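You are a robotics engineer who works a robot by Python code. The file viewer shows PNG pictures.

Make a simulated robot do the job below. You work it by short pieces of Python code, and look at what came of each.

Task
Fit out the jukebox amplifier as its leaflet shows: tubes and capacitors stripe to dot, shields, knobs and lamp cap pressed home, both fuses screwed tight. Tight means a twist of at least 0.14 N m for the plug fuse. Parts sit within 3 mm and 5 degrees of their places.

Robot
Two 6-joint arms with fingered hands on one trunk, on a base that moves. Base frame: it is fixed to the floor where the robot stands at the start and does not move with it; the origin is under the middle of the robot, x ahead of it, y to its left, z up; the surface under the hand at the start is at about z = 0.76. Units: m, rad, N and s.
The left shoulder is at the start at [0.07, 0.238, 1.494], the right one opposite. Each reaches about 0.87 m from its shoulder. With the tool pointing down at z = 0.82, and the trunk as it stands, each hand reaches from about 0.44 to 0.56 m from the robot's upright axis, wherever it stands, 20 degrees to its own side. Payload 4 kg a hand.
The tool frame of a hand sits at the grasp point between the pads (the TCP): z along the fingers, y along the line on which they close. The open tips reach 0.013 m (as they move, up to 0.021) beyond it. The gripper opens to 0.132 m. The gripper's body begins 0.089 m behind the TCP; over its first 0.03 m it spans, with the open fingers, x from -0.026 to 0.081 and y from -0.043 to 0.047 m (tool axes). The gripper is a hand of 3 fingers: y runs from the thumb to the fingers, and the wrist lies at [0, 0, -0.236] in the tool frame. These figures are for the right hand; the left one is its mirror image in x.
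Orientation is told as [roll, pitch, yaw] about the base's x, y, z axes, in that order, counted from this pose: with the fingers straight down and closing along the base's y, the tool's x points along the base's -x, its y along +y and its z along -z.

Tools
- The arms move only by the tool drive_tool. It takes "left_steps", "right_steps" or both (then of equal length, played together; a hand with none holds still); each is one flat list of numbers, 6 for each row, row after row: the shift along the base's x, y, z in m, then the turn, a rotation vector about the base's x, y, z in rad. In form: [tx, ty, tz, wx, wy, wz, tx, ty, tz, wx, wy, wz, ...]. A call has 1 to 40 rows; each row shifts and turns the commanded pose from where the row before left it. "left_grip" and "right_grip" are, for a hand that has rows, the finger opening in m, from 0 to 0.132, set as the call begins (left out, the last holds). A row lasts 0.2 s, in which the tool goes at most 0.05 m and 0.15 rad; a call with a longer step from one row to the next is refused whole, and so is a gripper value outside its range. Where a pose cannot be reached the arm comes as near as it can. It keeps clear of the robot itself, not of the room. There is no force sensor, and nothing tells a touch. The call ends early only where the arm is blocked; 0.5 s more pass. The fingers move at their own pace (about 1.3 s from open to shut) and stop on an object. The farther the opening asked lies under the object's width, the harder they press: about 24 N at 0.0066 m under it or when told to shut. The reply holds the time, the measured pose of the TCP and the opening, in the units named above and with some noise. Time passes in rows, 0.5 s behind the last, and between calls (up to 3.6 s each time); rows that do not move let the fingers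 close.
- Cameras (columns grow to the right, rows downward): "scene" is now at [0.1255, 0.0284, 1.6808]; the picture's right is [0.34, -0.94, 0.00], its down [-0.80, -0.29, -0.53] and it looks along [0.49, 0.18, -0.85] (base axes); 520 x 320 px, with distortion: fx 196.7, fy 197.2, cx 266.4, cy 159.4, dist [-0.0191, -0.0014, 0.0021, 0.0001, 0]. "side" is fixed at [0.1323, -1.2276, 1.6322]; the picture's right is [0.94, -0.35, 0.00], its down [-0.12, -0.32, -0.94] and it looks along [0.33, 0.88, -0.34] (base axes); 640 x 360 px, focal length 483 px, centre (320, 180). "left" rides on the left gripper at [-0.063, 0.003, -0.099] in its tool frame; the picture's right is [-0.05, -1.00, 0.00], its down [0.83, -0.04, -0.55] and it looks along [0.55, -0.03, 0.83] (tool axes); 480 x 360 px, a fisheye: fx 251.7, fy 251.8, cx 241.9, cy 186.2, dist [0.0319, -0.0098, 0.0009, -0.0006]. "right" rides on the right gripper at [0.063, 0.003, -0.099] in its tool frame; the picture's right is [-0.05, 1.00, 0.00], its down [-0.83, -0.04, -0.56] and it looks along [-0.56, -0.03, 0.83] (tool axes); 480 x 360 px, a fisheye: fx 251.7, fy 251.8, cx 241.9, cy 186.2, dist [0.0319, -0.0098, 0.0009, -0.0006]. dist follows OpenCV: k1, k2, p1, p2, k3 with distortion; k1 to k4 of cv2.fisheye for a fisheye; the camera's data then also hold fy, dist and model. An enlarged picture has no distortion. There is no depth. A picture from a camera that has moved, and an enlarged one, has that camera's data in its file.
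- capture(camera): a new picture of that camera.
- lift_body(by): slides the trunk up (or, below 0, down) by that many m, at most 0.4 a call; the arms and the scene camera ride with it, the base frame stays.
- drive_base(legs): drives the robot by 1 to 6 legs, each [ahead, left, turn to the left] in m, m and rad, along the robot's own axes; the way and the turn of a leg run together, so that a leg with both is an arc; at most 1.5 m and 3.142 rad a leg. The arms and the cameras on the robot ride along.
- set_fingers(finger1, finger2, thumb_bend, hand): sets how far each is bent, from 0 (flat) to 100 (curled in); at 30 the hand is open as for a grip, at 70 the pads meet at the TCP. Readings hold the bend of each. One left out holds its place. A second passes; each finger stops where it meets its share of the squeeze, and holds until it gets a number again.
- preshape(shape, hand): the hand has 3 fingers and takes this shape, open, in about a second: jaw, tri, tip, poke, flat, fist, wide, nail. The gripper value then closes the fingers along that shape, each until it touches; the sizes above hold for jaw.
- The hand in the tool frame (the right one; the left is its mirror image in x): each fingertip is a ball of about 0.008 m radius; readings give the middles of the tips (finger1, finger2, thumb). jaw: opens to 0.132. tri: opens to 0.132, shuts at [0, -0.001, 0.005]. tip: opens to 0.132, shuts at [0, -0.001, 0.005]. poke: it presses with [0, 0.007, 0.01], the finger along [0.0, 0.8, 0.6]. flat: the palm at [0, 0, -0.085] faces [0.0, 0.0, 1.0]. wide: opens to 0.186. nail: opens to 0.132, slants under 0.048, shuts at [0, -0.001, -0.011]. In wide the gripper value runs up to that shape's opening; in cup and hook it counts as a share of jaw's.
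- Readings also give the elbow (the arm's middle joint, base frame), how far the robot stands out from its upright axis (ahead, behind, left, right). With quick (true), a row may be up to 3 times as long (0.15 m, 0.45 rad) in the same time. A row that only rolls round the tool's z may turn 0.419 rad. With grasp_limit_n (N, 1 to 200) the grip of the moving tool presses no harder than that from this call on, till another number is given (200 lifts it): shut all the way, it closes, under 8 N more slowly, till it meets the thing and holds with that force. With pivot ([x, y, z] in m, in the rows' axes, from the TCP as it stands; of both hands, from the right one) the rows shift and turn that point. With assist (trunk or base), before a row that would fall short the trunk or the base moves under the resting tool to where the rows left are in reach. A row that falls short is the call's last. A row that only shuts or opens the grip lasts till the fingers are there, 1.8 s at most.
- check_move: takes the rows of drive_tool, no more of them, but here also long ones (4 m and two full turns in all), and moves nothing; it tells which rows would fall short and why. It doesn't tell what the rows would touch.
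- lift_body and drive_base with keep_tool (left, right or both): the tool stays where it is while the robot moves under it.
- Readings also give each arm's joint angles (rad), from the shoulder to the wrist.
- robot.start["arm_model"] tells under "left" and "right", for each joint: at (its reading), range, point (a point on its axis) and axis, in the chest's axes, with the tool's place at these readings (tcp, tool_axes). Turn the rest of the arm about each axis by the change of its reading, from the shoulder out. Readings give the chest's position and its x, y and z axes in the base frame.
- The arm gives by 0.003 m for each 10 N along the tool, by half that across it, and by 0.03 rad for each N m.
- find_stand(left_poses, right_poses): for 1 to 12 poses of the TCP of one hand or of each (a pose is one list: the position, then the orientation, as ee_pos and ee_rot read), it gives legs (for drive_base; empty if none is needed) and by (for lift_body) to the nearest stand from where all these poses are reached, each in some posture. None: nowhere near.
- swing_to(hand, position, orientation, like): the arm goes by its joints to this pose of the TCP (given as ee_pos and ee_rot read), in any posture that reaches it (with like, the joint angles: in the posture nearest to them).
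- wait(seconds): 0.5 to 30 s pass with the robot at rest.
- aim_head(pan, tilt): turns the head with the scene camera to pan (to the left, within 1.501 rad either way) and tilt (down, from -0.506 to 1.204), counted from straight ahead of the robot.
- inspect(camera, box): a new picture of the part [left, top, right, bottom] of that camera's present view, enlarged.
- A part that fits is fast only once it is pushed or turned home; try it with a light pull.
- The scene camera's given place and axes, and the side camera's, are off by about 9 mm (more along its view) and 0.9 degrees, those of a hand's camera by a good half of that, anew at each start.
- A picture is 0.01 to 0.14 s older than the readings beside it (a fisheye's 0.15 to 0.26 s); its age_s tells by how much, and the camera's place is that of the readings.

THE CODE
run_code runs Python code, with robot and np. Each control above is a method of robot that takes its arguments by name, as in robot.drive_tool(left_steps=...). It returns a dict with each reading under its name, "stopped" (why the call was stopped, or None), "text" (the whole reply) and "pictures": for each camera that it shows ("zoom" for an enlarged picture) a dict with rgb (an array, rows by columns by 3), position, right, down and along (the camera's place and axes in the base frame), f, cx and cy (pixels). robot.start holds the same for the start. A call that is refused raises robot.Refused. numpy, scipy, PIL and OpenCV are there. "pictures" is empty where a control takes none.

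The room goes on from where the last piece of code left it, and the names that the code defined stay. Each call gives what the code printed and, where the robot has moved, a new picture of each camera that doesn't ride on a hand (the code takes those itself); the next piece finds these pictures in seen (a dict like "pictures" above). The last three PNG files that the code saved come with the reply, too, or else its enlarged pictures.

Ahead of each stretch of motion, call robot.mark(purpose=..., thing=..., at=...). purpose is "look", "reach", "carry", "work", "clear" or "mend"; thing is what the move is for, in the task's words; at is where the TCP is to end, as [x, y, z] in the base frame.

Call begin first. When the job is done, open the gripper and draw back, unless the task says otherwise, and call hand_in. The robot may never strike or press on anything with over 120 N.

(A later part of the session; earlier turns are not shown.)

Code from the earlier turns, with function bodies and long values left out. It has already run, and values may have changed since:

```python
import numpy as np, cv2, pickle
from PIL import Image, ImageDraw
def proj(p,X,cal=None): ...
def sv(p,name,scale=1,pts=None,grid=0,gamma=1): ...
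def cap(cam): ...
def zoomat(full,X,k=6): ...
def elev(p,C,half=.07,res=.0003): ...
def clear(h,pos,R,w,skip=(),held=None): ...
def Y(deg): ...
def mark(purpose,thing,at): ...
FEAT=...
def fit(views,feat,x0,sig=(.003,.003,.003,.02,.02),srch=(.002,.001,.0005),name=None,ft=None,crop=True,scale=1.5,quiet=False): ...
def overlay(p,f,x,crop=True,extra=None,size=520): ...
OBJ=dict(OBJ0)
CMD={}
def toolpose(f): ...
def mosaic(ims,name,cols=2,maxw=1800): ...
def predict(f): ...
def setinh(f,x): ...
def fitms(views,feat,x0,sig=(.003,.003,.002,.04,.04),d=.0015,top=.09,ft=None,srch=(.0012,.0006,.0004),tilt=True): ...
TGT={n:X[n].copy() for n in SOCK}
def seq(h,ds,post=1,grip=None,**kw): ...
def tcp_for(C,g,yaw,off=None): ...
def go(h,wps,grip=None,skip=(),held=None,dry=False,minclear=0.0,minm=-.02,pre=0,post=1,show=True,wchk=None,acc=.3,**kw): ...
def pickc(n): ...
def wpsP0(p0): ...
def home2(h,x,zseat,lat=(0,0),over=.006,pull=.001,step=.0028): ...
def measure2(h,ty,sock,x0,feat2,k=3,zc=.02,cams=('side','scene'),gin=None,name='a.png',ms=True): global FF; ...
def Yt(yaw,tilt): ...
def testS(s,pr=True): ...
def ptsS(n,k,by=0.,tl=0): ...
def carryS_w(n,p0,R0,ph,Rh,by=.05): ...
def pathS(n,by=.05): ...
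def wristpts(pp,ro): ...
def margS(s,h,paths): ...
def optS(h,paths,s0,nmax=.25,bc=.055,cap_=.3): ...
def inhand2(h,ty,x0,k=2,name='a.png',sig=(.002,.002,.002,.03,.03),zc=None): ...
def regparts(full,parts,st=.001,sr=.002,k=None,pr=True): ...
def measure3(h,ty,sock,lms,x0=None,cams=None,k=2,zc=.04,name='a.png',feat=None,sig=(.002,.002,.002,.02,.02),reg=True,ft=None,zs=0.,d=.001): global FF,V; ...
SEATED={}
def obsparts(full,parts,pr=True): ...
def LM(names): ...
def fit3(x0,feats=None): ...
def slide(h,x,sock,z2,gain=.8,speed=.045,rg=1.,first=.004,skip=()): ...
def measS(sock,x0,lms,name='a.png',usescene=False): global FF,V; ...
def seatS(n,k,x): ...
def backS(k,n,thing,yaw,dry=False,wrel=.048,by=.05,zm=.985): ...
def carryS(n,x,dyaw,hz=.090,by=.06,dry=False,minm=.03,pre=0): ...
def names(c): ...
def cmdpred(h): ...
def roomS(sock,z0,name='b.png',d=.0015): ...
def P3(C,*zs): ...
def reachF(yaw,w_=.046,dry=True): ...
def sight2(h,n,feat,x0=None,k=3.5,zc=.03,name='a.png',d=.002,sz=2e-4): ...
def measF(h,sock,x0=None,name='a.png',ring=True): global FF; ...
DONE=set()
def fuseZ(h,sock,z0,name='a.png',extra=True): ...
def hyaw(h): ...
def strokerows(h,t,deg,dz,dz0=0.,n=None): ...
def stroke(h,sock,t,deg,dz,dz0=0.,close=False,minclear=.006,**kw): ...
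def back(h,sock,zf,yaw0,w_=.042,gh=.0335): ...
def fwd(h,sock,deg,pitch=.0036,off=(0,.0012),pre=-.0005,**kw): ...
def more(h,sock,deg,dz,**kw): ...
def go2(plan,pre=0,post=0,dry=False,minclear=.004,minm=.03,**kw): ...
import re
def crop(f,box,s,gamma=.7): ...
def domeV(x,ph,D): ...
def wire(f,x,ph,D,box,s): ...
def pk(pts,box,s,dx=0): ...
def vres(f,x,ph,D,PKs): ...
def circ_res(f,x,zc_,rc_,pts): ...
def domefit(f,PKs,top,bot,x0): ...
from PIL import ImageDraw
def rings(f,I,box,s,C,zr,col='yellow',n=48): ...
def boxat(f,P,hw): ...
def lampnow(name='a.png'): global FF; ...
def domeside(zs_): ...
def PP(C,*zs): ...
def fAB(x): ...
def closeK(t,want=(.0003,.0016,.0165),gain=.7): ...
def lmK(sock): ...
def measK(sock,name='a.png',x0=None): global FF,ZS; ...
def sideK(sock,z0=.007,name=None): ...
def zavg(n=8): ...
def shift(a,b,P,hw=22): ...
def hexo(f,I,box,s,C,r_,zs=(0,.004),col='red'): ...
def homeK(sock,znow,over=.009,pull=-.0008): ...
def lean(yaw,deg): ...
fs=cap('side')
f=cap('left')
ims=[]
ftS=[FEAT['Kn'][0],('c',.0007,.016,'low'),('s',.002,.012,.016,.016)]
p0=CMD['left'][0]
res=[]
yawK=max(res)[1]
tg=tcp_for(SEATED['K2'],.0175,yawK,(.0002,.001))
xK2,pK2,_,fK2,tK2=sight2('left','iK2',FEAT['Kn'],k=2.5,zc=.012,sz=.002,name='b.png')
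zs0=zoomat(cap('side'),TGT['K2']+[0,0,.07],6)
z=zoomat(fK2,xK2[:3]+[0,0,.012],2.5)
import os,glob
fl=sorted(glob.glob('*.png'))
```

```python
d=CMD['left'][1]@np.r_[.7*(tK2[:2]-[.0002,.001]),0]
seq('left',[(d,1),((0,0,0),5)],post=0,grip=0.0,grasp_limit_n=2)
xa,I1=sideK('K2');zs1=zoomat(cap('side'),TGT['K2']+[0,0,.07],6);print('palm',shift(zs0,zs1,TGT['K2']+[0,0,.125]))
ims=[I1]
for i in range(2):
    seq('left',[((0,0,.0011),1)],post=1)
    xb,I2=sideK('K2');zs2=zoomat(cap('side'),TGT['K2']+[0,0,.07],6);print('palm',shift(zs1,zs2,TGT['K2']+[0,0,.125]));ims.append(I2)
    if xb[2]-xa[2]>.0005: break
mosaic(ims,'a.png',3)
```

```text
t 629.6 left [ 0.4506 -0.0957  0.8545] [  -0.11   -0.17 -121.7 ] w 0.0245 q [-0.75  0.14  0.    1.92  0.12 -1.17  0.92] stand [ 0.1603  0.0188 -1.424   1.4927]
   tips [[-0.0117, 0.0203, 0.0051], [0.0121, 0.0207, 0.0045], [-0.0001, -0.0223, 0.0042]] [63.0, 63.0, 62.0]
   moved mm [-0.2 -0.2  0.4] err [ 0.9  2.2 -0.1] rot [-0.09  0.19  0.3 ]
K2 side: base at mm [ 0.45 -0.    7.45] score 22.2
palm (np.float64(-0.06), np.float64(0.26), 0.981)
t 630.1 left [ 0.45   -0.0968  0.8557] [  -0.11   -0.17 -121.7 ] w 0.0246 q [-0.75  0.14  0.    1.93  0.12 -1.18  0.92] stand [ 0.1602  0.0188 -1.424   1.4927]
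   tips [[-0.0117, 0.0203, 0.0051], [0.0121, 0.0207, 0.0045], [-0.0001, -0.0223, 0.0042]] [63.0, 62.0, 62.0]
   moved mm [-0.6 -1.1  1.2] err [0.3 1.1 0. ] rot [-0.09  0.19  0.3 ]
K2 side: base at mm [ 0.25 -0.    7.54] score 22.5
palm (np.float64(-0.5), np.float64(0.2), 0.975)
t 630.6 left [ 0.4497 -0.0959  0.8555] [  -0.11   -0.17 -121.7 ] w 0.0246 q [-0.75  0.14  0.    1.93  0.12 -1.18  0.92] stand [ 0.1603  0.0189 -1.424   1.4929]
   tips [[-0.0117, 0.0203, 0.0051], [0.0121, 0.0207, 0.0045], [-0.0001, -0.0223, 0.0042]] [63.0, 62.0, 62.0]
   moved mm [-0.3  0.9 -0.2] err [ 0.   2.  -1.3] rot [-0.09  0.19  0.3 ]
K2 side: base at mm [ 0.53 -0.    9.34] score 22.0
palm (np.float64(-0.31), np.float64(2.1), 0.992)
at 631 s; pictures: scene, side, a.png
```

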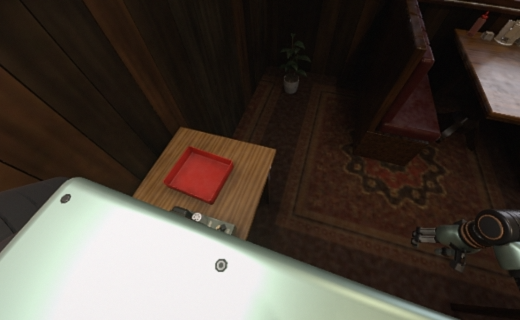

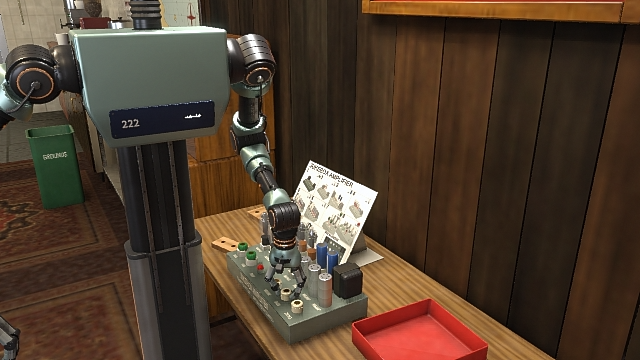

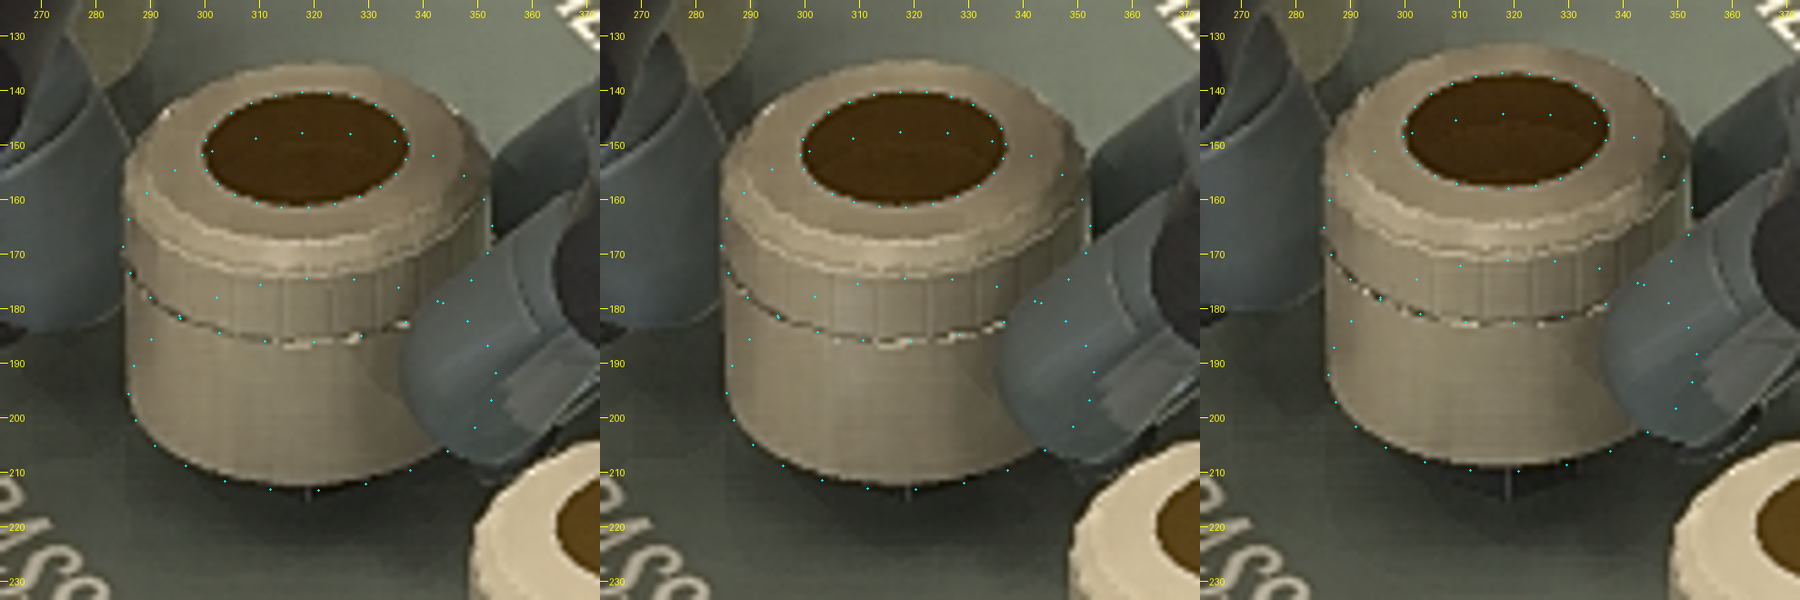

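```python
mark('mend','knob',CMD['left'][0]-[0,0,.003])
seq('left',[((0,0,0),2)],post=0,grip=0.0,grasp_limit_n=200)
xa,I1=sideK('K2',z0=.010)
f=cap('left');xq=np.r_[toolpose(f)[0]-[0,0,.016],0,0];z=zoomat(f,xq[:3]+[0,0,.012],2.5)
xh,ims=fitms([z],FEAT['Kn'][:2],xq,sig=(.002,.002,.002,.03,.03),d=.001,top=.024,srch=(.001,.0006,.0004));setinh(f,xh)
zn=CMD['left'][0][2]-(xa[2]-.8373)
seq('left',[((0,0,zn-.009-CMD['left'][0][2]),4),((0,0,0),2)],post=0)
xb,I2=sideK('K2')
f=cap('left');z=zoomat(f,xq[:3]+[0,0,.006],2.5)
xh,ims=fitms([z],FEAT['Kn'][:2],predict(f),sig=(.002,.002,.002,.03,.03),d=.001,top=.024,srch=(.001,.0006,.0004));setinh(f,xh)
mosaic([I1,I2],'a.png',2);print(zn)
```

```text
t 631.2 left [ 0.4495 -0.0954  0.8552] [  -0.23   -0.17 -121.7 ] w 0.0249 q [-0.75  0.14  0.    1.93  0.12 -1.18  0.92] stand [ 0.1602  0.0189 -1.424   1.4929]
   tips [[-0.0121, 0.0182, 0.0035], [0.013, 0.0186, 0.0045], [-0.0012, -0.0189, 0.003]] [64.0, 64.0, 62.0]
   moved mm [-0.2  0.5 -0.3] err [-0.2  2.5 -1.6] rot [-0.03  0.29  0.3 ]
K2 side: base at mm [ 0.92 -0.01 10.66] score 15.2
fit [ 0.4505 -0.0974  0.8405] tilt deg [-0.53  2.52] sd [0.1  0.14 0.29] [0.33 0.31] [('left', 45, 1.0)]
in hand [-0.92  0.61 16.39] [1.62 1.57]
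t 632.5 left [ 0.4491 -0.0964  0.8508] [   0.29   -0.23 -121.81] w 0.0249 q [-0.74  0.14  0.    1.91  0.11 -1.16  0.92] stand [ 0.1603  0.0189 -1.424   1.4916]
   tips [[-0.0121, 0.0182, 0.0035], [0.0123, 0.0184, 0.0041], [-0.0012, -0.0189, 0.003]] [65.0, 64.0, 63.0]
   moved mm [-0.4 -1.  -4.4] err [-0.6  1.5  6.4] rot [-0.35 -0.12  0.19]
K2 side: base at mm [ 0.36 -0.    7.53] score 22.6
fit [ 0.45   -0.0978  0.8379] tilt deg [-0.01  0.78] sd [0.1  0.15 0.28] [0.34 0.32] [('left', 43, 1.0)]
in hand [-0.39  1.1  14.13] [0.06 0.83]
0.8534421606996605
at 633 s; pictures: scene, side, a.png
```

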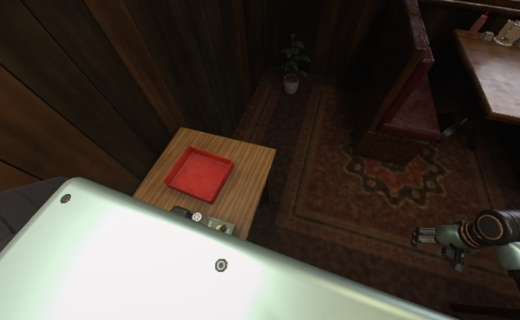

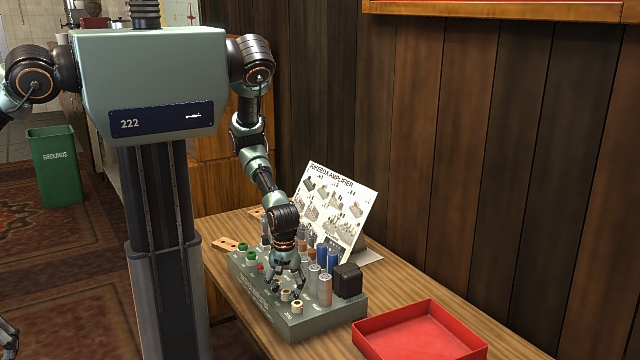

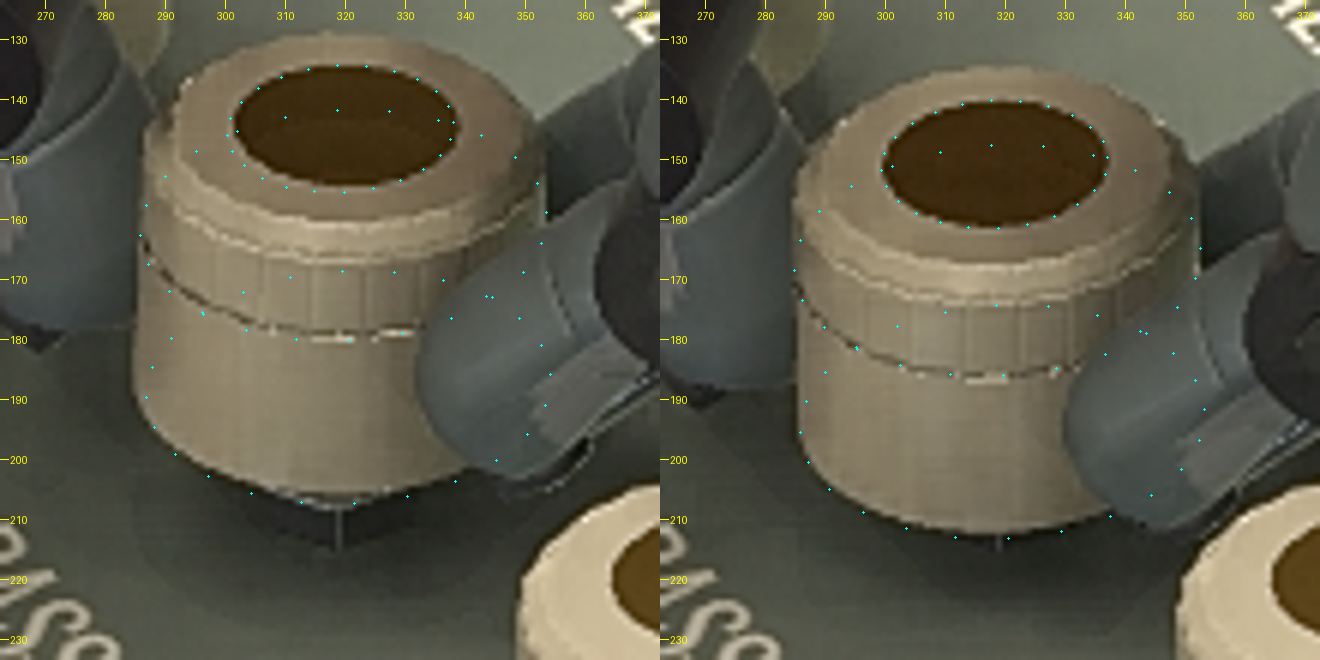

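```python
zs1=zoomat(cap('side'),TGT['K2']+[0,0,.07],6)
seq('left',[((0,0,.8528-CMD['left'][0][2]),3)],post=1)
xb,I2=sideK('K2');zs2=zoomat(cap('side'),TGT['K2']+[0,0,.07],6);print('palm since pressed',shift(zs1,zs2,TGT['K2']+[0,0,.125]),'since free',shift(zs0,zs2,TGT['K2']+[0,0,.125]),'cmd',(CMD['left'][0][2]-.8546)*1000)
f=cap('left');z=zoomat(f,xq[:3]+[0,0,.006],2.5)
xh,ims=fitms([z],FEAT['Kn'][:2],predict(f),sig=(.002,.002,.002,.03,.03),d=.001,top=.024,srch=(.001,.0006,.0004));setinh(f,xh);I2.save('a.png')
```

```text
t 633.4 left [ 0.4495 -0.0966  0.8519] [  -0.06   -0.11 -121.64] w 0.0242 q [-0.75  0.14  0.    1.92  0.12 -1.17  0.92] stand [ 0.1602  0.0188 -1.426   1.4911]
   tips [[-0.0121, 0.0182, 0.0035], [0.0123, 0.0184, 0.0041], [-0.0007, -0.0196, 0.0033]] [64.0, 64.0, 63.0]
   moved mm [ 0.4 -0.2  1.1] err [-0.2  1.3 -0.9] rot [-0.07  0.11  0.36]
K2 side: base at mm [ 0.36 -0.    7.57] score 22.5
palm since pressed (np.float64(1.06), np.float64(1.05), 0.993) since free (np.float64(-1.25), np.float64(-1.78), 0.976) cmd -1.8000000000000238
fit [ 0.4503 -0.0967  0.8385] tilt deg [0.24 0.71] sd [0.1  0.15 0.29] [0.34 0.32] [('left', 43, 1.0)]
in hand [-0.55  0.99 14.94] [0.12 0.63]
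at 633 s; pictures: scene, side, a.png
```

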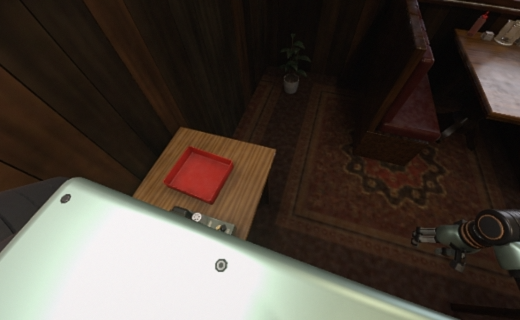

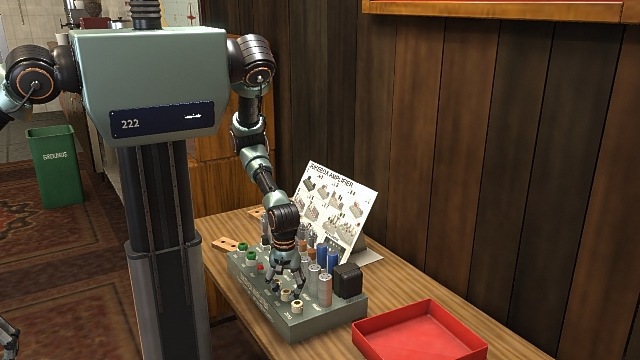

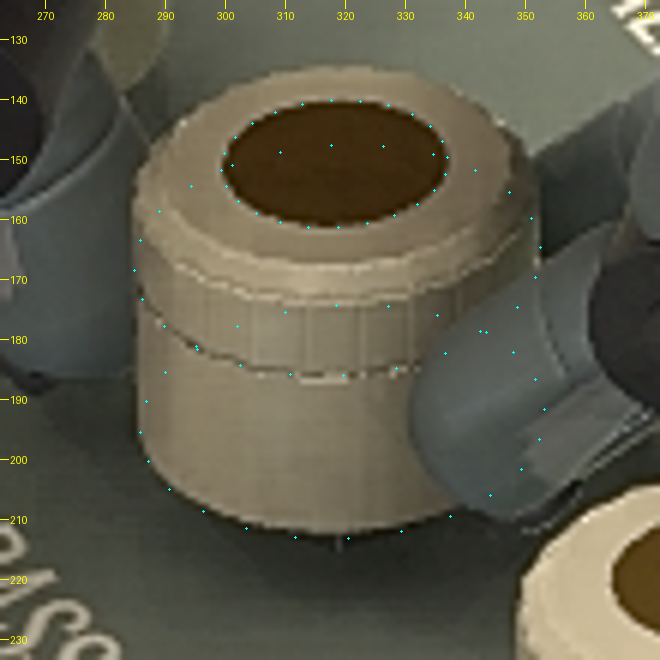

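```python
SEATED['K2']=TGT['K2']+[.0002,0,.0075];OBJ['iK2']=('K',SEATED['K2'])
res=[]
for yaw in range(-134,-113,2):
    c=clear('left',tcp_for(SEATED['K1'],.0175,yaw,(.0002,.001)),Y(yaw),.042,('sK1','iK1','chassis'));res.append((c[0],yaw));print(yaw,round(c[0]*1000,1),c[1],end='; ')
yawK=max(res)[1];tg=tcp_for(SEATED['K1'],.0175,yawK,(.0002,.001))+[0,-.0008,0];p0=CMD['left'][0]
mark('clear','knob',p0+[0,0,.04])
seq('left',[((0,0,0),2)],post=0,grip=.042)
mark('mend','knob',tg)
go('left',[(p0+[0,0,.04],None,.12,.012),(tg+[0,0,.038],Y(yawK),.15,.012),(tg,None,.07)],skip=('sK1','iK1','sK2','iK2','chassis'),minclear=.007,post=2,minm=.05)
xK2,pK2,_,fK2,tK2=sight2('left','iK1',FEAT['Kn'],k=2.5,zc=.012,sz=.002,name='b.png')
xa,I1=sideK('K1');xb,I2=sideK('K2');xc_,I3=sideK('K3');zs0=zoomat(cap('side'),TGT['K1']+[0,0,.07],6)
for k,x0_,kk in(('K1',xK2,2.5),('K2',np.r_[xK2[:3]+SEATED['K2']-SEATED['K1'],0,0],2.5)):
    z=zoomat(fK2,x0_[:3]+[0,0,.012],kk);xh,_=fitms([z],FEAT['Kn'],x0_,sig=(.002,.002,.002,.03,.03),d=.001,top=.024,srch=(.001,.0006,.0004))
mosaic([I1,I2,I3],'a.png',3)
```

```text
-134 4.8 iK2; -132 5.7 iK2; -130 6.7 iK2; -128 7.7 iK2; -126 8.7 iK2; -124 9.8 iK2; -122 9.0 iS1; -120 7.9 iS1; -118 7.0 iS1; -116 6.3 iS1; -114 5.7 iS1; t 634.9 left [ 0.4498 -0.0975  0.8526] [  -0.17   -0.17 -121.64] w 0.0423 q [-0.74  0.14  0.    1.92  0.12 -1.17  0.92] stand [ 0.1603  0.0188 -1.424   1.4934]
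   tips [[-0.0127, 0.0285, 0.0053], [0.0116, 0.0291, 0.0052], [0.0001, -0.0298, 0.0048]] [58.0, 58.0, 57.0]
   moved mm [ 0.3 -0.9  0.7] err [ 0.1  0.4 -0.2] rot [-0.06  0.24  0.36]
rows 9 margins [0.18 0.28 0.41 2.76 0.74 2.06] clear 9.5 mm iK3 row 0
t 637.2 left [ 0.44   -0.0336  0.8533] [  -0.17   -0.11 -123.82] w 0.0421 q [-0.92  0.14  0.    1.96  0.1  -1.04  0.89] stand [ 0.1603  0.0188 -1.424   1.4935]
   tips [[-0.0121, 0.0293, 0.0058], [0.0116, 0.0291, 0.0052], [0.0001, -0.0298, 0.0048]] [57.0, 57.0, 57.0]
   err mm [ 2.3  0.  -1.2] rot deg [0.   0.21 0.18]
fit [ 0.4373 -0.0328  0.8372] tilt deg [0. 0.] sd [0.06 0.09 0.2 ] [0.01 0.01] [('left', 71, 1.0)]
part in tool [-0.87 -0.42 17.18] tool [ 0.4382 -0.0323  0.8544] cmd [ 0.4377 -0.0336  0.8545]
K1 side: base at mm [ 0.1  -0.    7.07] score 23.1
K2 side: base at mm [ 0.17 -0.    7.61] score 22.4
K3 side: base at mm [ 0.16 -0.    7.64] score 22.2
fit [ 0.4373 -0.0327  0.8372] tilt deg [0.11 0.01] sd [0.08 0.1  0.23] [0.3  0.25] [('left', 72, 1.0)]
fit [ 0.4496 -0.0964  0.8372] tilt deg [0.08 0.16] sd [0.07 0.07 0.23] [0.22 0.26] [('left', 68, 0.97)]
at 637 s; pictures: scene, side, b.png, a.png
```

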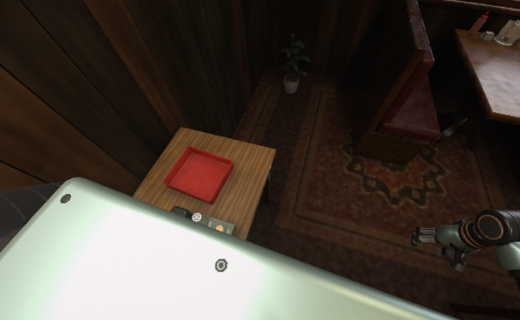

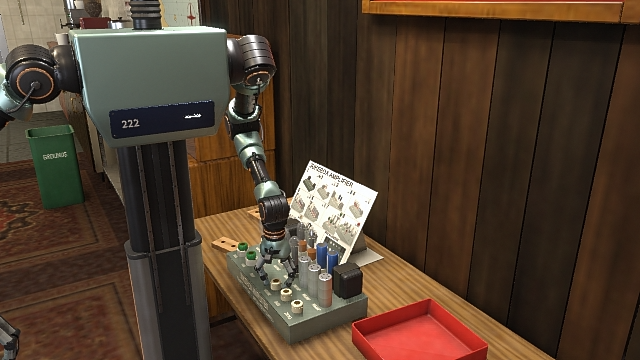

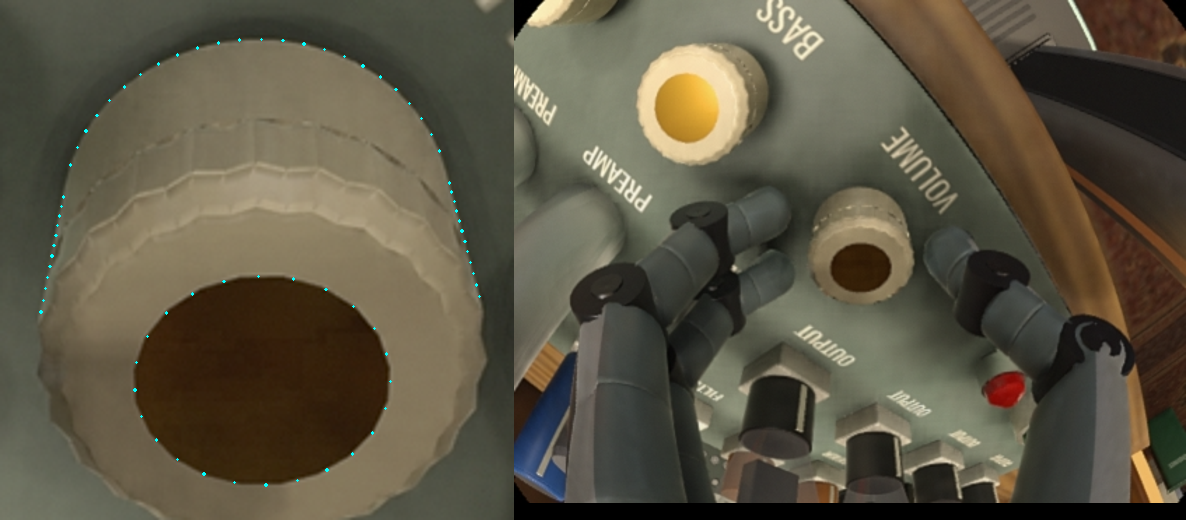

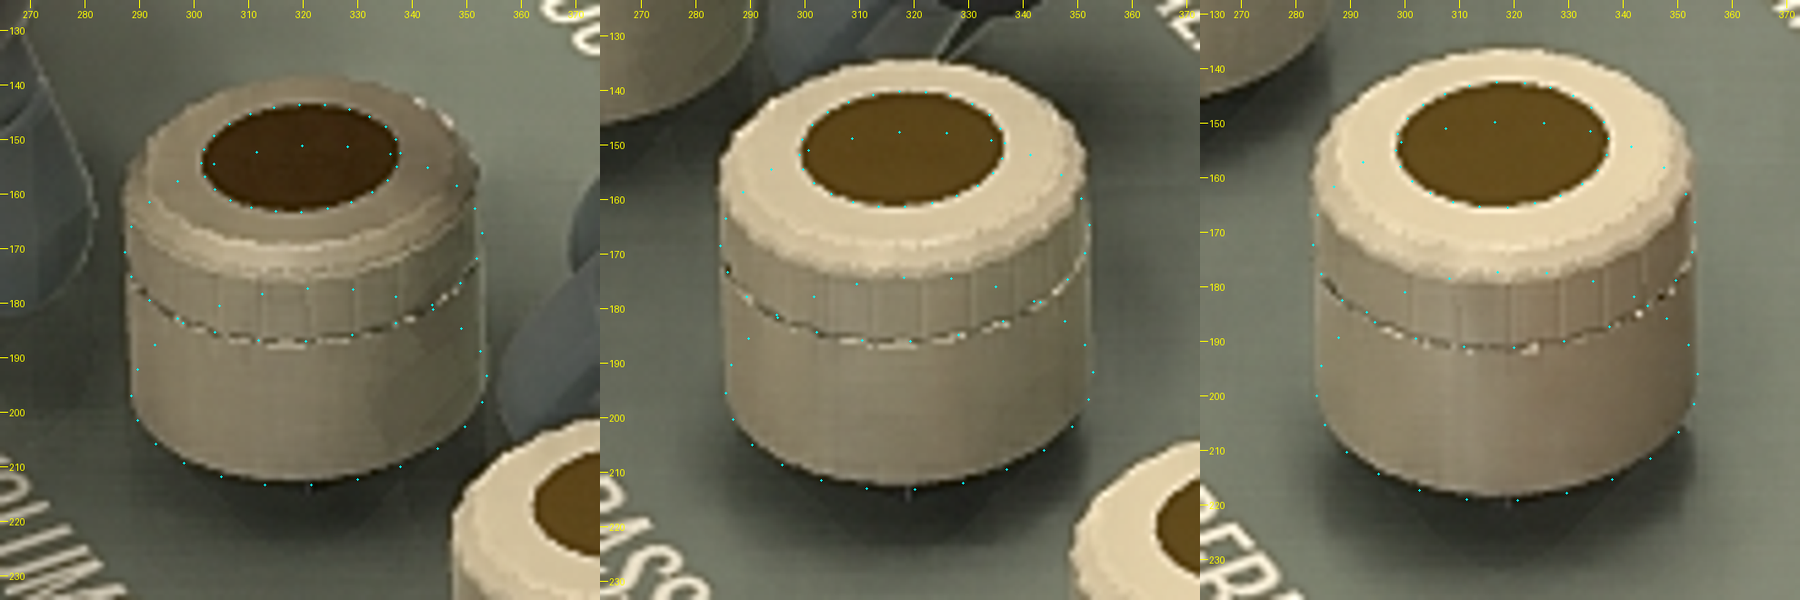

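```python
seq('left',[((-.00125,.00035,0),1),((0,0,0),3)],post=0,grip=0.0)
xa,I1=sideK('K1',z0=.008)
f=cap('left');xq=np.r_[toolpose(f)[0]-[0,0,.016],0,0];z=zoomat(f,xq[:3]+[0,0,.012],2.5)
xh,ims=fitms([z],FEAT['Kn'][:2],xq,sig=(.002,.002,.002,.03,.03),d=.001,top=.024,srch=(.001,.0006,.0004));setinh(f,xh)
zn=CMD['left'][0][2]-max(0,xa[2]-.8373)
seq('left',[((0,0,zn-.0095-CMD['left'][0][2]),4),((0,0,0),2)],post=0)
xb,I2=sideK('K1');zs1=zoomat(cap('side'),TGT['K1']+[0,0,.07],6)
seq('left',[((0,0,.0085),3)],post=1)
xc_,I3=sideK('K1');zs2=zoomat(cap('side'),TGT['K1']+[0,0,.07],6);print('palm since pressed',shift(zs1,zs2,TGT['K1']+[0,0,.125]),'since free',shift(zs0,zs2,TGT['K1']+[0,0,.125]),'cmd',(CMD['left'][0][2]-.8545)*1000)
mosaic([I1,I2,I3],'a.png',3)
```

```text
t 638.5 left [ 0.4382 -0.0328  0.8543] [  -0.17   -0.11 -123.82] w 0.0239 q [-0.92  0.13  0.    1.96  0.1  -1.03  0.89] stand [ 0.1603  0.0188 -1.424   1.4934]
   tips [[-0.0121, 0.0188, 0.0047], [0.0116, 0.0172, 0.0046], [0.0004, -0.0211, 0.0038]] [64.0, 64.0, 62.0]
   moved mm [-1.8  0.8  1. ] err [ 1.7  0.5 -0.2] rot [0.   0.21 0.18]
K1 side: base at mm [-0.14  0.    7.72] score 23.4
fit [ 0.4369 -0.0334  0.8374] tilt deg [-0.29  0.05] sd [0.1  0.13 0.29] [0.33 0.3 ] [('left', 47, 0.98)]
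in hand [-0.38 -0.03 16.7 ] [ 0.16 -0.33]
t 639.8 left [ 0.4376 -0.0328  0.8504] [   0.34   -0.23 -123.99] w 0.0239 q [-0.92  0.13  0.    1.95  0.09 -1.02  0.89] stand [ 0.1603  0.0189 -1.424   1.4933]
   tips [[-0.0122, 0.0173, 0.0051], [0.0117, 0.0166, 0.0036], [-0.0004, -0.0196, 0.0025]] [64.0, 65.0, 62.0]
   moved mm [-0.6  0.  -3.9] err [1.1 0.5 5.8] rot [-0.38 -0.16  0.01]
K1 side: base at mm [0.12 0.   7.57] score 23.1
t 640.9 left [ 0.4377 -0.0337  0.8524] [   0.23   -0.11 -123.99] w 0.0239 q [-0.92  0.13  0.    1.95  0.09 -1.03  0.89] stand [ 0.1602  0.0188 -1.426   1.4927]
   tips [[-0.0122, 0.0173, 0.0051], [0.0121, 0.0172, 0.0049], [-0.0004, -0.0196, 0.0025]] [64.0, 65.0, 62.0]
   moved mm [ 0.1 -0.9  2. ] err [ 1.2 -0.4 -0.7] rot [-0.22 -0.13  0.01]
K1 side: base at mm [ 0.12 -0.    7.59] score 23.0
palm since pressed (np.float64(0.12), np.float64(1.08), 0.995) since free (np.float64(-2.44), np.float64(-1.63), 0.989) cmd -1.4222524007301285
at 641 s; pictures: scene, side, a.png
```

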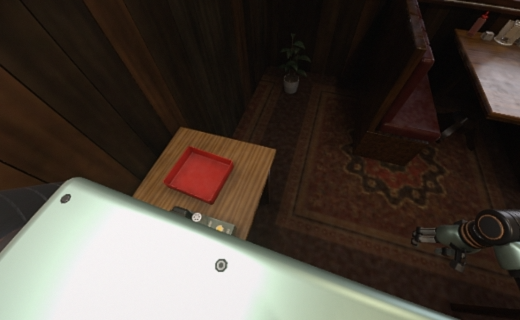

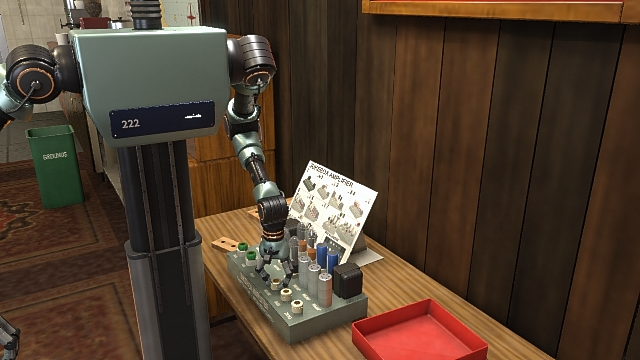

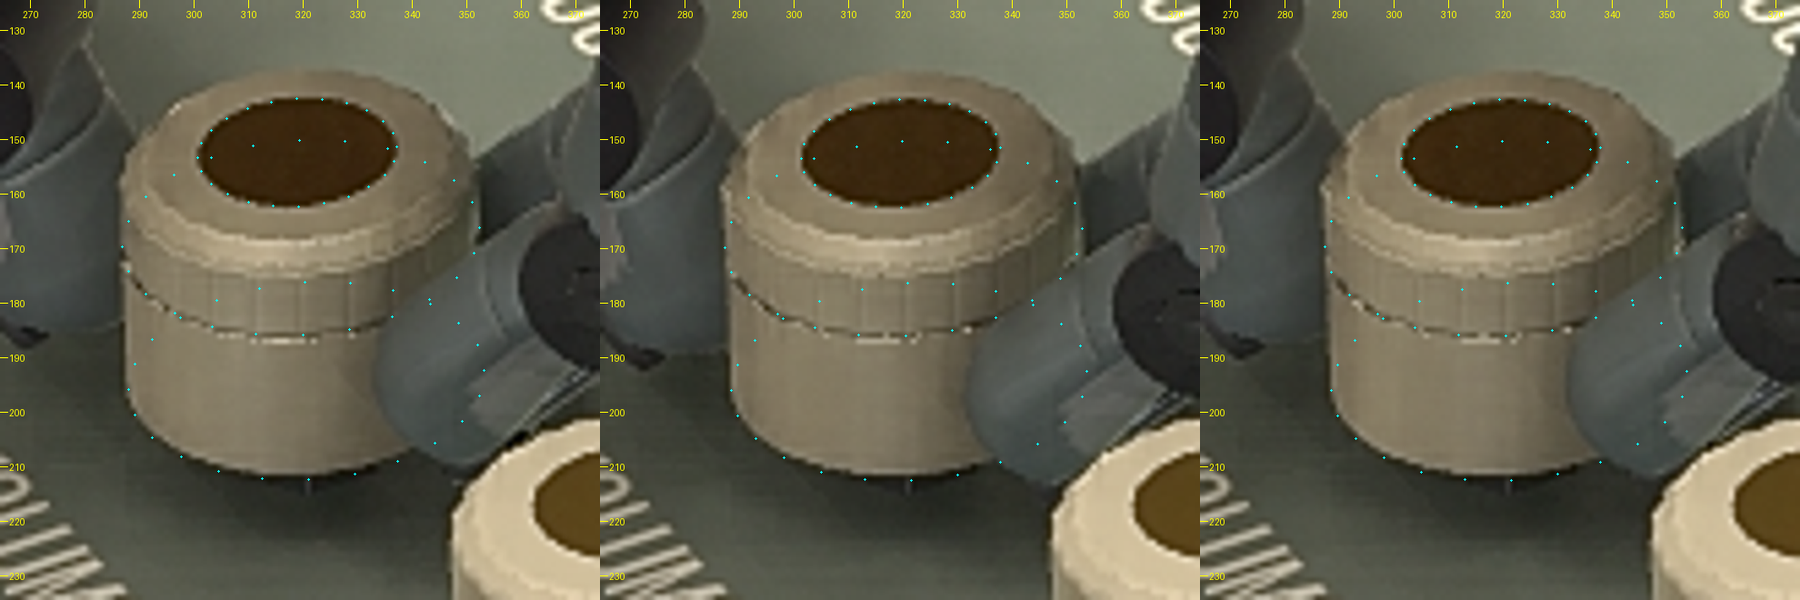

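```python
import linecache
cells={k:''.join(v[2]) for k,v in linecache.cache.items() if k.startswith('code') and len(v)>2}
ks=sorted(cells,key=lambda s:int(s[4:]));print(len(ks),ks[0],ks[-1])
print([k for k in ks if re.search(r"'P[123]'|pre[0-9A-Z]|preamp",cells[k])])
def pics(o,d=0):
    if isinstance(o,dict):
        if 'rgb' in o: return [o]
        return sum([pics(v_,d+1) for v_ in o.values()],[]) if d<3 else []
    if isinstance(o,(list,tuple)) and d<3: return sum([pics(v_,d+1) for v_ in o],[])
    return []
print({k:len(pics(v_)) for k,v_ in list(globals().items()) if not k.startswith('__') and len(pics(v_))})
```

```text
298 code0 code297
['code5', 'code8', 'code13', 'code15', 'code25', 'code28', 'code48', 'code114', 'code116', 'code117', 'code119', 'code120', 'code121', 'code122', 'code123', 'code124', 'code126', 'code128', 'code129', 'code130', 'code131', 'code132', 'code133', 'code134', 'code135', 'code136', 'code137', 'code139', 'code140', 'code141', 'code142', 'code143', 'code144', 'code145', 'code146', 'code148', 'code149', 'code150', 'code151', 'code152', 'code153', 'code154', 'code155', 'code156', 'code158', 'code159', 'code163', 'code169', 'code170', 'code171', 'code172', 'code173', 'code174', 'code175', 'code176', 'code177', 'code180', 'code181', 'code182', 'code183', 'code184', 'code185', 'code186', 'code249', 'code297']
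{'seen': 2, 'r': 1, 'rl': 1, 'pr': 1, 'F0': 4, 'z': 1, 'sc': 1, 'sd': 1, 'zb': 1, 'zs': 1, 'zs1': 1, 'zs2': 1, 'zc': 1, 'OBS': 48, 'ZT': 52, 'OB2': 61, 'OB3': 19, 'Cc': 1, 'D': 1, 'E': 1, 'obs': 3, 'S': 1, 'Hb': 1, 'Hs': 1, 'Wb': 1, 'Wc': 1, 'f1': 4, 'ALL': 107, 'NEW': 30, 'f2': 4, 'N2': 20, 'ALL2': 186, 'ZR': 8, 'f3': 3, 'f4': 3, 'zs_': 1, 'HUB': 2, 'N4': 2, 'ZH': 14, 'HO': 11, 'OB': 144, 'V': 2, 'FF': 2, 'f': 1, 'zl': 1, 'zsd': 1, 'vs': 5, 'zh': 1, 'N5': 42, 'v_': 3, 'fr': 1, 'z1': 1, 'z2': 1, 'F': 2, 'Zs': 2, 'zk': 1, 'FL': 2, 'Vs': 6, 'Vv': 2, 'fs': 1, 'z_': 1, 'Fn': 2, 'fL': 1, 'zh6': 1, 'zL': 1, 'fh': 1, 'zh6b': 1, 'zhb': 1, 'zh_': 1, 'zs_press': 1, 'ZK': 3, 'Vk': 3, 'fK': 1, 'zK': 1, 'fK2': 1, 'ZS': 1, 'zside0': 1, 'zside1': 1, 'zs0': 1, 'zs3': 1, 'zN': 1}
at 641 s; pictures: none, as the robot has not moved
```

```python
print(os.listdir('.'))
ims=[];seenid=set();PV=[]
Pc=np.array([TGT[k] for k in('P1','P2','P3')])
for k,v_2 in list(globals().items()):
    if k.startswith('__') or k in('OBS','ZT','OB2','OB3','ALL','NEW','N2','ALL2','OB','N5','ZH','HO','ZR','PV','v_2','o'): continue
    for i,p_ in enumerate(pics(v_2)):
        if id(p_) in seenid: continue
        seenid.add(id(p_))
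        try: uv=proj(p_,Pc+[0,0,.01])
        except Exception as e: continue
        h_,w_2=p_['rgb'].shape[:2];ok=(uv[:,0]>0)&(uv[:,0]<w_2)&(uv[:,1]>0)&(uv[:,1]<h_)
        if ok.any() and ('dist' not in p_ or p_['cam']=='right'):
            PV.append((k,i,p_));I=Image.fromarray(p_['rgb']).resize((300,int(300*h_/w_2)));ImageDraw.Draw(I).text((2,2),'%s %d'%(k,i),fill='yellow');ims.append(I)
print(len(ims));mosaic(ims,'a.png',6)
```

```text
['now.json', '.link', 'lib9.py', 'lib3.py', '.new', 'a.png', 'lib4.py', '.mark', 'lib8.py', 'c.png', '.shown', 'lib6.py', 'grip1.png', 'lib.py', 'lib2.py', 'printed.txt', 'lib5.py', 'lib7.py', 'pics', 'b.png']
29
at 641 s; pictures: a.png
```

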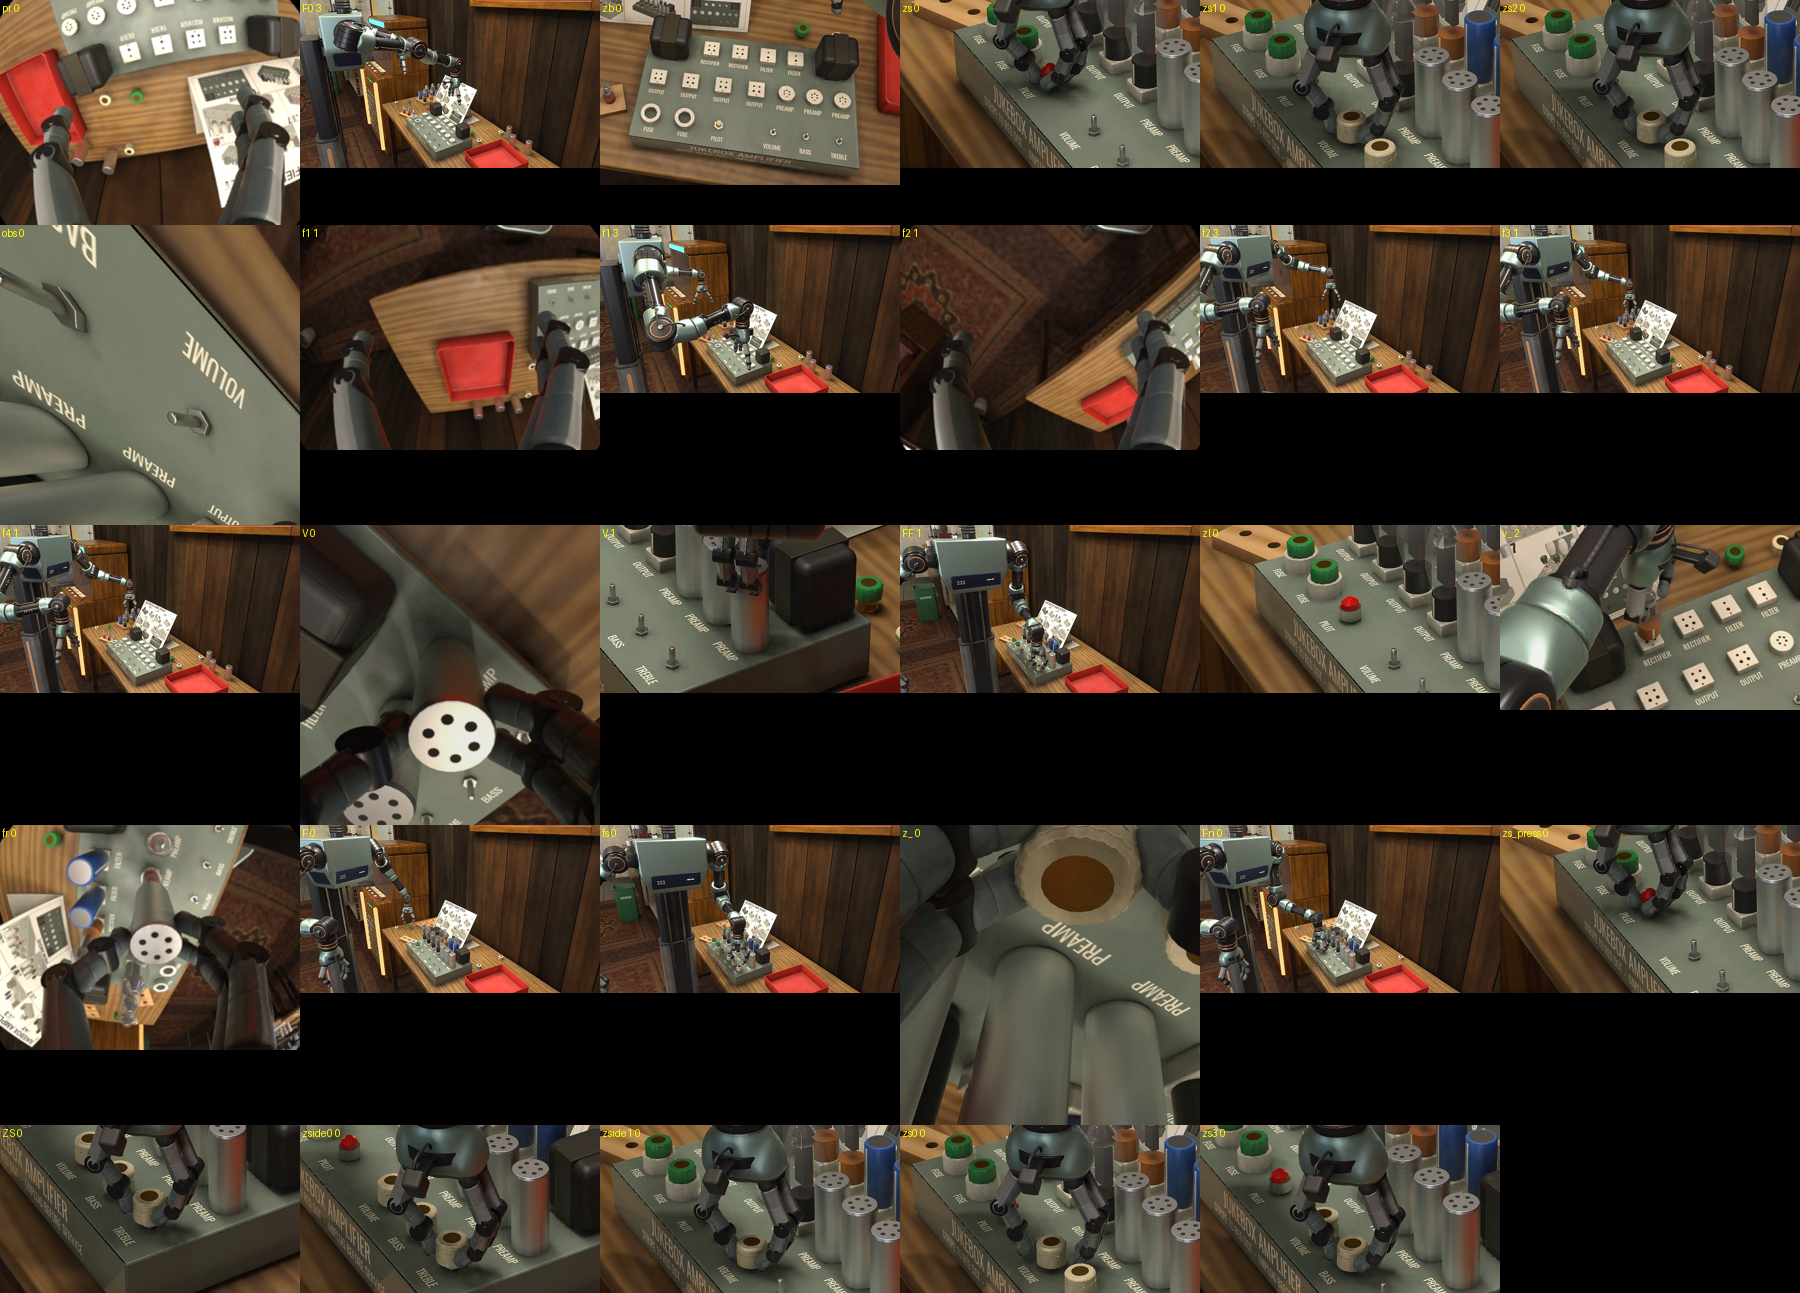

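```python
fl=sorted(os.listdir('pics'),key=lambda s:int(re.match(r'\d+',s).group()) if re.match(r'\d+',s) else -1);print(len(fl),fl[:3],fl[-3:])
I=Image.open('pics/'+[s for s in fl if 'zoom' in s][-1]);print(I.size,I.info)
```

```text
4990 ['000_scene.png', '000_left.json', '000_left.png'] ['2707_side.json', '2707_scene.png', '2707_scene.json']
Traceback (most recent call last):
  File "code301", line 2, in <module>
    I=Image.open('pics/'+[s for s in fl if 'zoom' in s][-1]);print(I.size,I.info)
PIL.UnidentifiedImageError: cannot identify image file 'pics/2706_zoom.json'
at 641 s; pictures: none, as the robot has not moved
```

```python
import json
print(open('pics/2706_zoom.json').read()[:600])
def loadpic(n,kind='zoom'):
    d=json.load(open('pics/%s_%s.json'%(n,kind)));d={k:(np.array(v_3) if isinstance(v_3,list) else v_3) for k,v_3 in d.items()};d['rgb']=np.array(Image.open('pics/%s_%s.png'%(n,kind)).convert('RGB'));return d
sidepos=np.array(robot.start['pictures']['side']['position']);IDX=[]
for s in fl:
    if s.endswith('zoom.json'):
        d=json.load(open('pics/'+s))
        if np.linalg.norm(np.array(d['position'])-sidepos)<.01: IDX.append((s[:-10],d))
print(len(IDX))
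out=[]
for n,d in IDX:
    d=dict(d);d={k:(np.array(v_3) if isinstance(v_3,list) else v_3) for k,v_3 in d.items()};d['cam']='side';d['rgb']=np.zeros((360,640,3),np.uint8)
    uv=proj(d,Pc+[0,0,.02]);ok=(uv[:,0]>40)&(uv[:,0]<600)&(uv[:,1]>50)&(uv[:,1]<320)
    if d['f']>2500 and ok.any(): out.append('%s:%s'%(n,''.join(str(i+1) for i in np.where(ok)[0])))
print(' '.join(out))
```

```text
{"position": [0.1323, -1.2276, 1.6322], "right": [0.937, -0.3495, 0.0], "down": [-0.1192, -0.3197, -0.94], "along": [0.3285, 0.8807, -0.3412], "f": 2886.4, "cx": 586.2, "cy": -352.3, "age_s": 0.021}
354
028:1 031:12 034:123 040:1 042:12 044:123 047:123 050:123 053:23 065:3 087:12 088:1 091:3 093:123 094:123 263:1 265:1 266:12 267:123 268:12 269:123 396:1 416:1 437:1 456:1 499:1 501:12 519:1 521:12 539:1 541:12 581:12 583:123 601:12 603:123 621:12 623:123 838:1 885:1 903:1 918:1 920:12 966:1 968:12 984:1 986:12 1001:12 1003:123 1013:123 1026:123 1027:123 1028:123 1031:123 1034:23 1036:12 1039:23 1041:3 1043:1 1046:12 1049:23 1051:3 1053:1 1098:12 1100:123 1114:12 1116:123 1130:12 1132:123 1145:123 1147:123 1160:123 1162:123 1175:123 1177:123 1191:123 1193:123 1222:123 1224:123 1235:123 1237:123 1248:123 1250:23 1261:123 1263:23 1274:123 1276:23 1287:123 1289:23 1318:123 1320:123 1329:123 1331:123 1337:123 1339:123 1345:123 1347:123 1354:123 1356:123 1450:1 1510:123 1532:12 1533:123 1549:123 1550:123 1567:123 1568:123 1585:123 1586:123 1603:123 1604:123 1644:1 1645:123 1665:123 1666:123 1684:123 1685:123 1703:123 1704:123 1722:123 1723:123 1741:123 1742:123 1761:123 1762:123 1790:12 1808:12 1809:23 1811:12 1816:123 1834:123 1835:23 1854:123 1855:23 1874:123 1875:23 1880:3 1897:3 2206:1 2229:1 2244:1 2257:1 2270:1 2286:1 2324:12 2343:12 2362:12 2366:12 2369:12 2373:12 2386:12 2389:12 2393:12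 2404:12 2426:123 2439:123 2457:123 2459:123 2461:123 2464:123 2467:123 2471:123 2474:123 2477:123 2479:123 2483:123 2485:123 2489:123 2491:123 2500:123 2534:23 2549:23 2560:23 2571:23 2583:3 2586:3 2587:123 2590:123 2593:3 2597:123 2600:123 2603:3 2605:123 2608:3 2610:123 2618:12 2619:12 2621:123 2622:123 2624:3 2625:3 2634:123 2636:123 2641:123 2643:123 2646:123 2648:123 2651:123 2653:123 2657:123 2662:123 2667:123 2670:123 2672:123 2682:12 2684:123 2686:3 2688:12 2694:12 2699:12 2701:12 2704:12 2706:12
at 641 s; pictures: none, as the robot has not moved
```

```python
def LP(n):
    d=loadpic(str(n));d['cam']='side';return d
def cutP(d,k,z0=.012,half=.026,res=.0002):
    C=TGT[k]+[0,0,z0];return elev(d,C,half,res)
rowsP={'P1':[1114,1130,1145,1160,1175,1191,1222,1318,1354,1510],'P3':[1222,1235,1248,1261,1274,1287,1318,1354,1510,1532],'P2':[1318,1329,1337,1345,1354,1356,1510,1532,1549,1567]}
ims=[]
for k,ns in rowsP.items():
    for n in ns:
        I=sv(cutP(LP(n),k),None,1,gamma=.8);ImageDraw.Draw(I).text((2,2),'%s %d'%(k,n),fill='yellow');ims.append(I)
mosaic(ims[:10],'a.png',5);mosaic(ims[10:20],'b.png',5);mosaic(ims[20:],'c.png',5)
```

```text
at 641 s; pictures: a.png, b.png, c.png
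```

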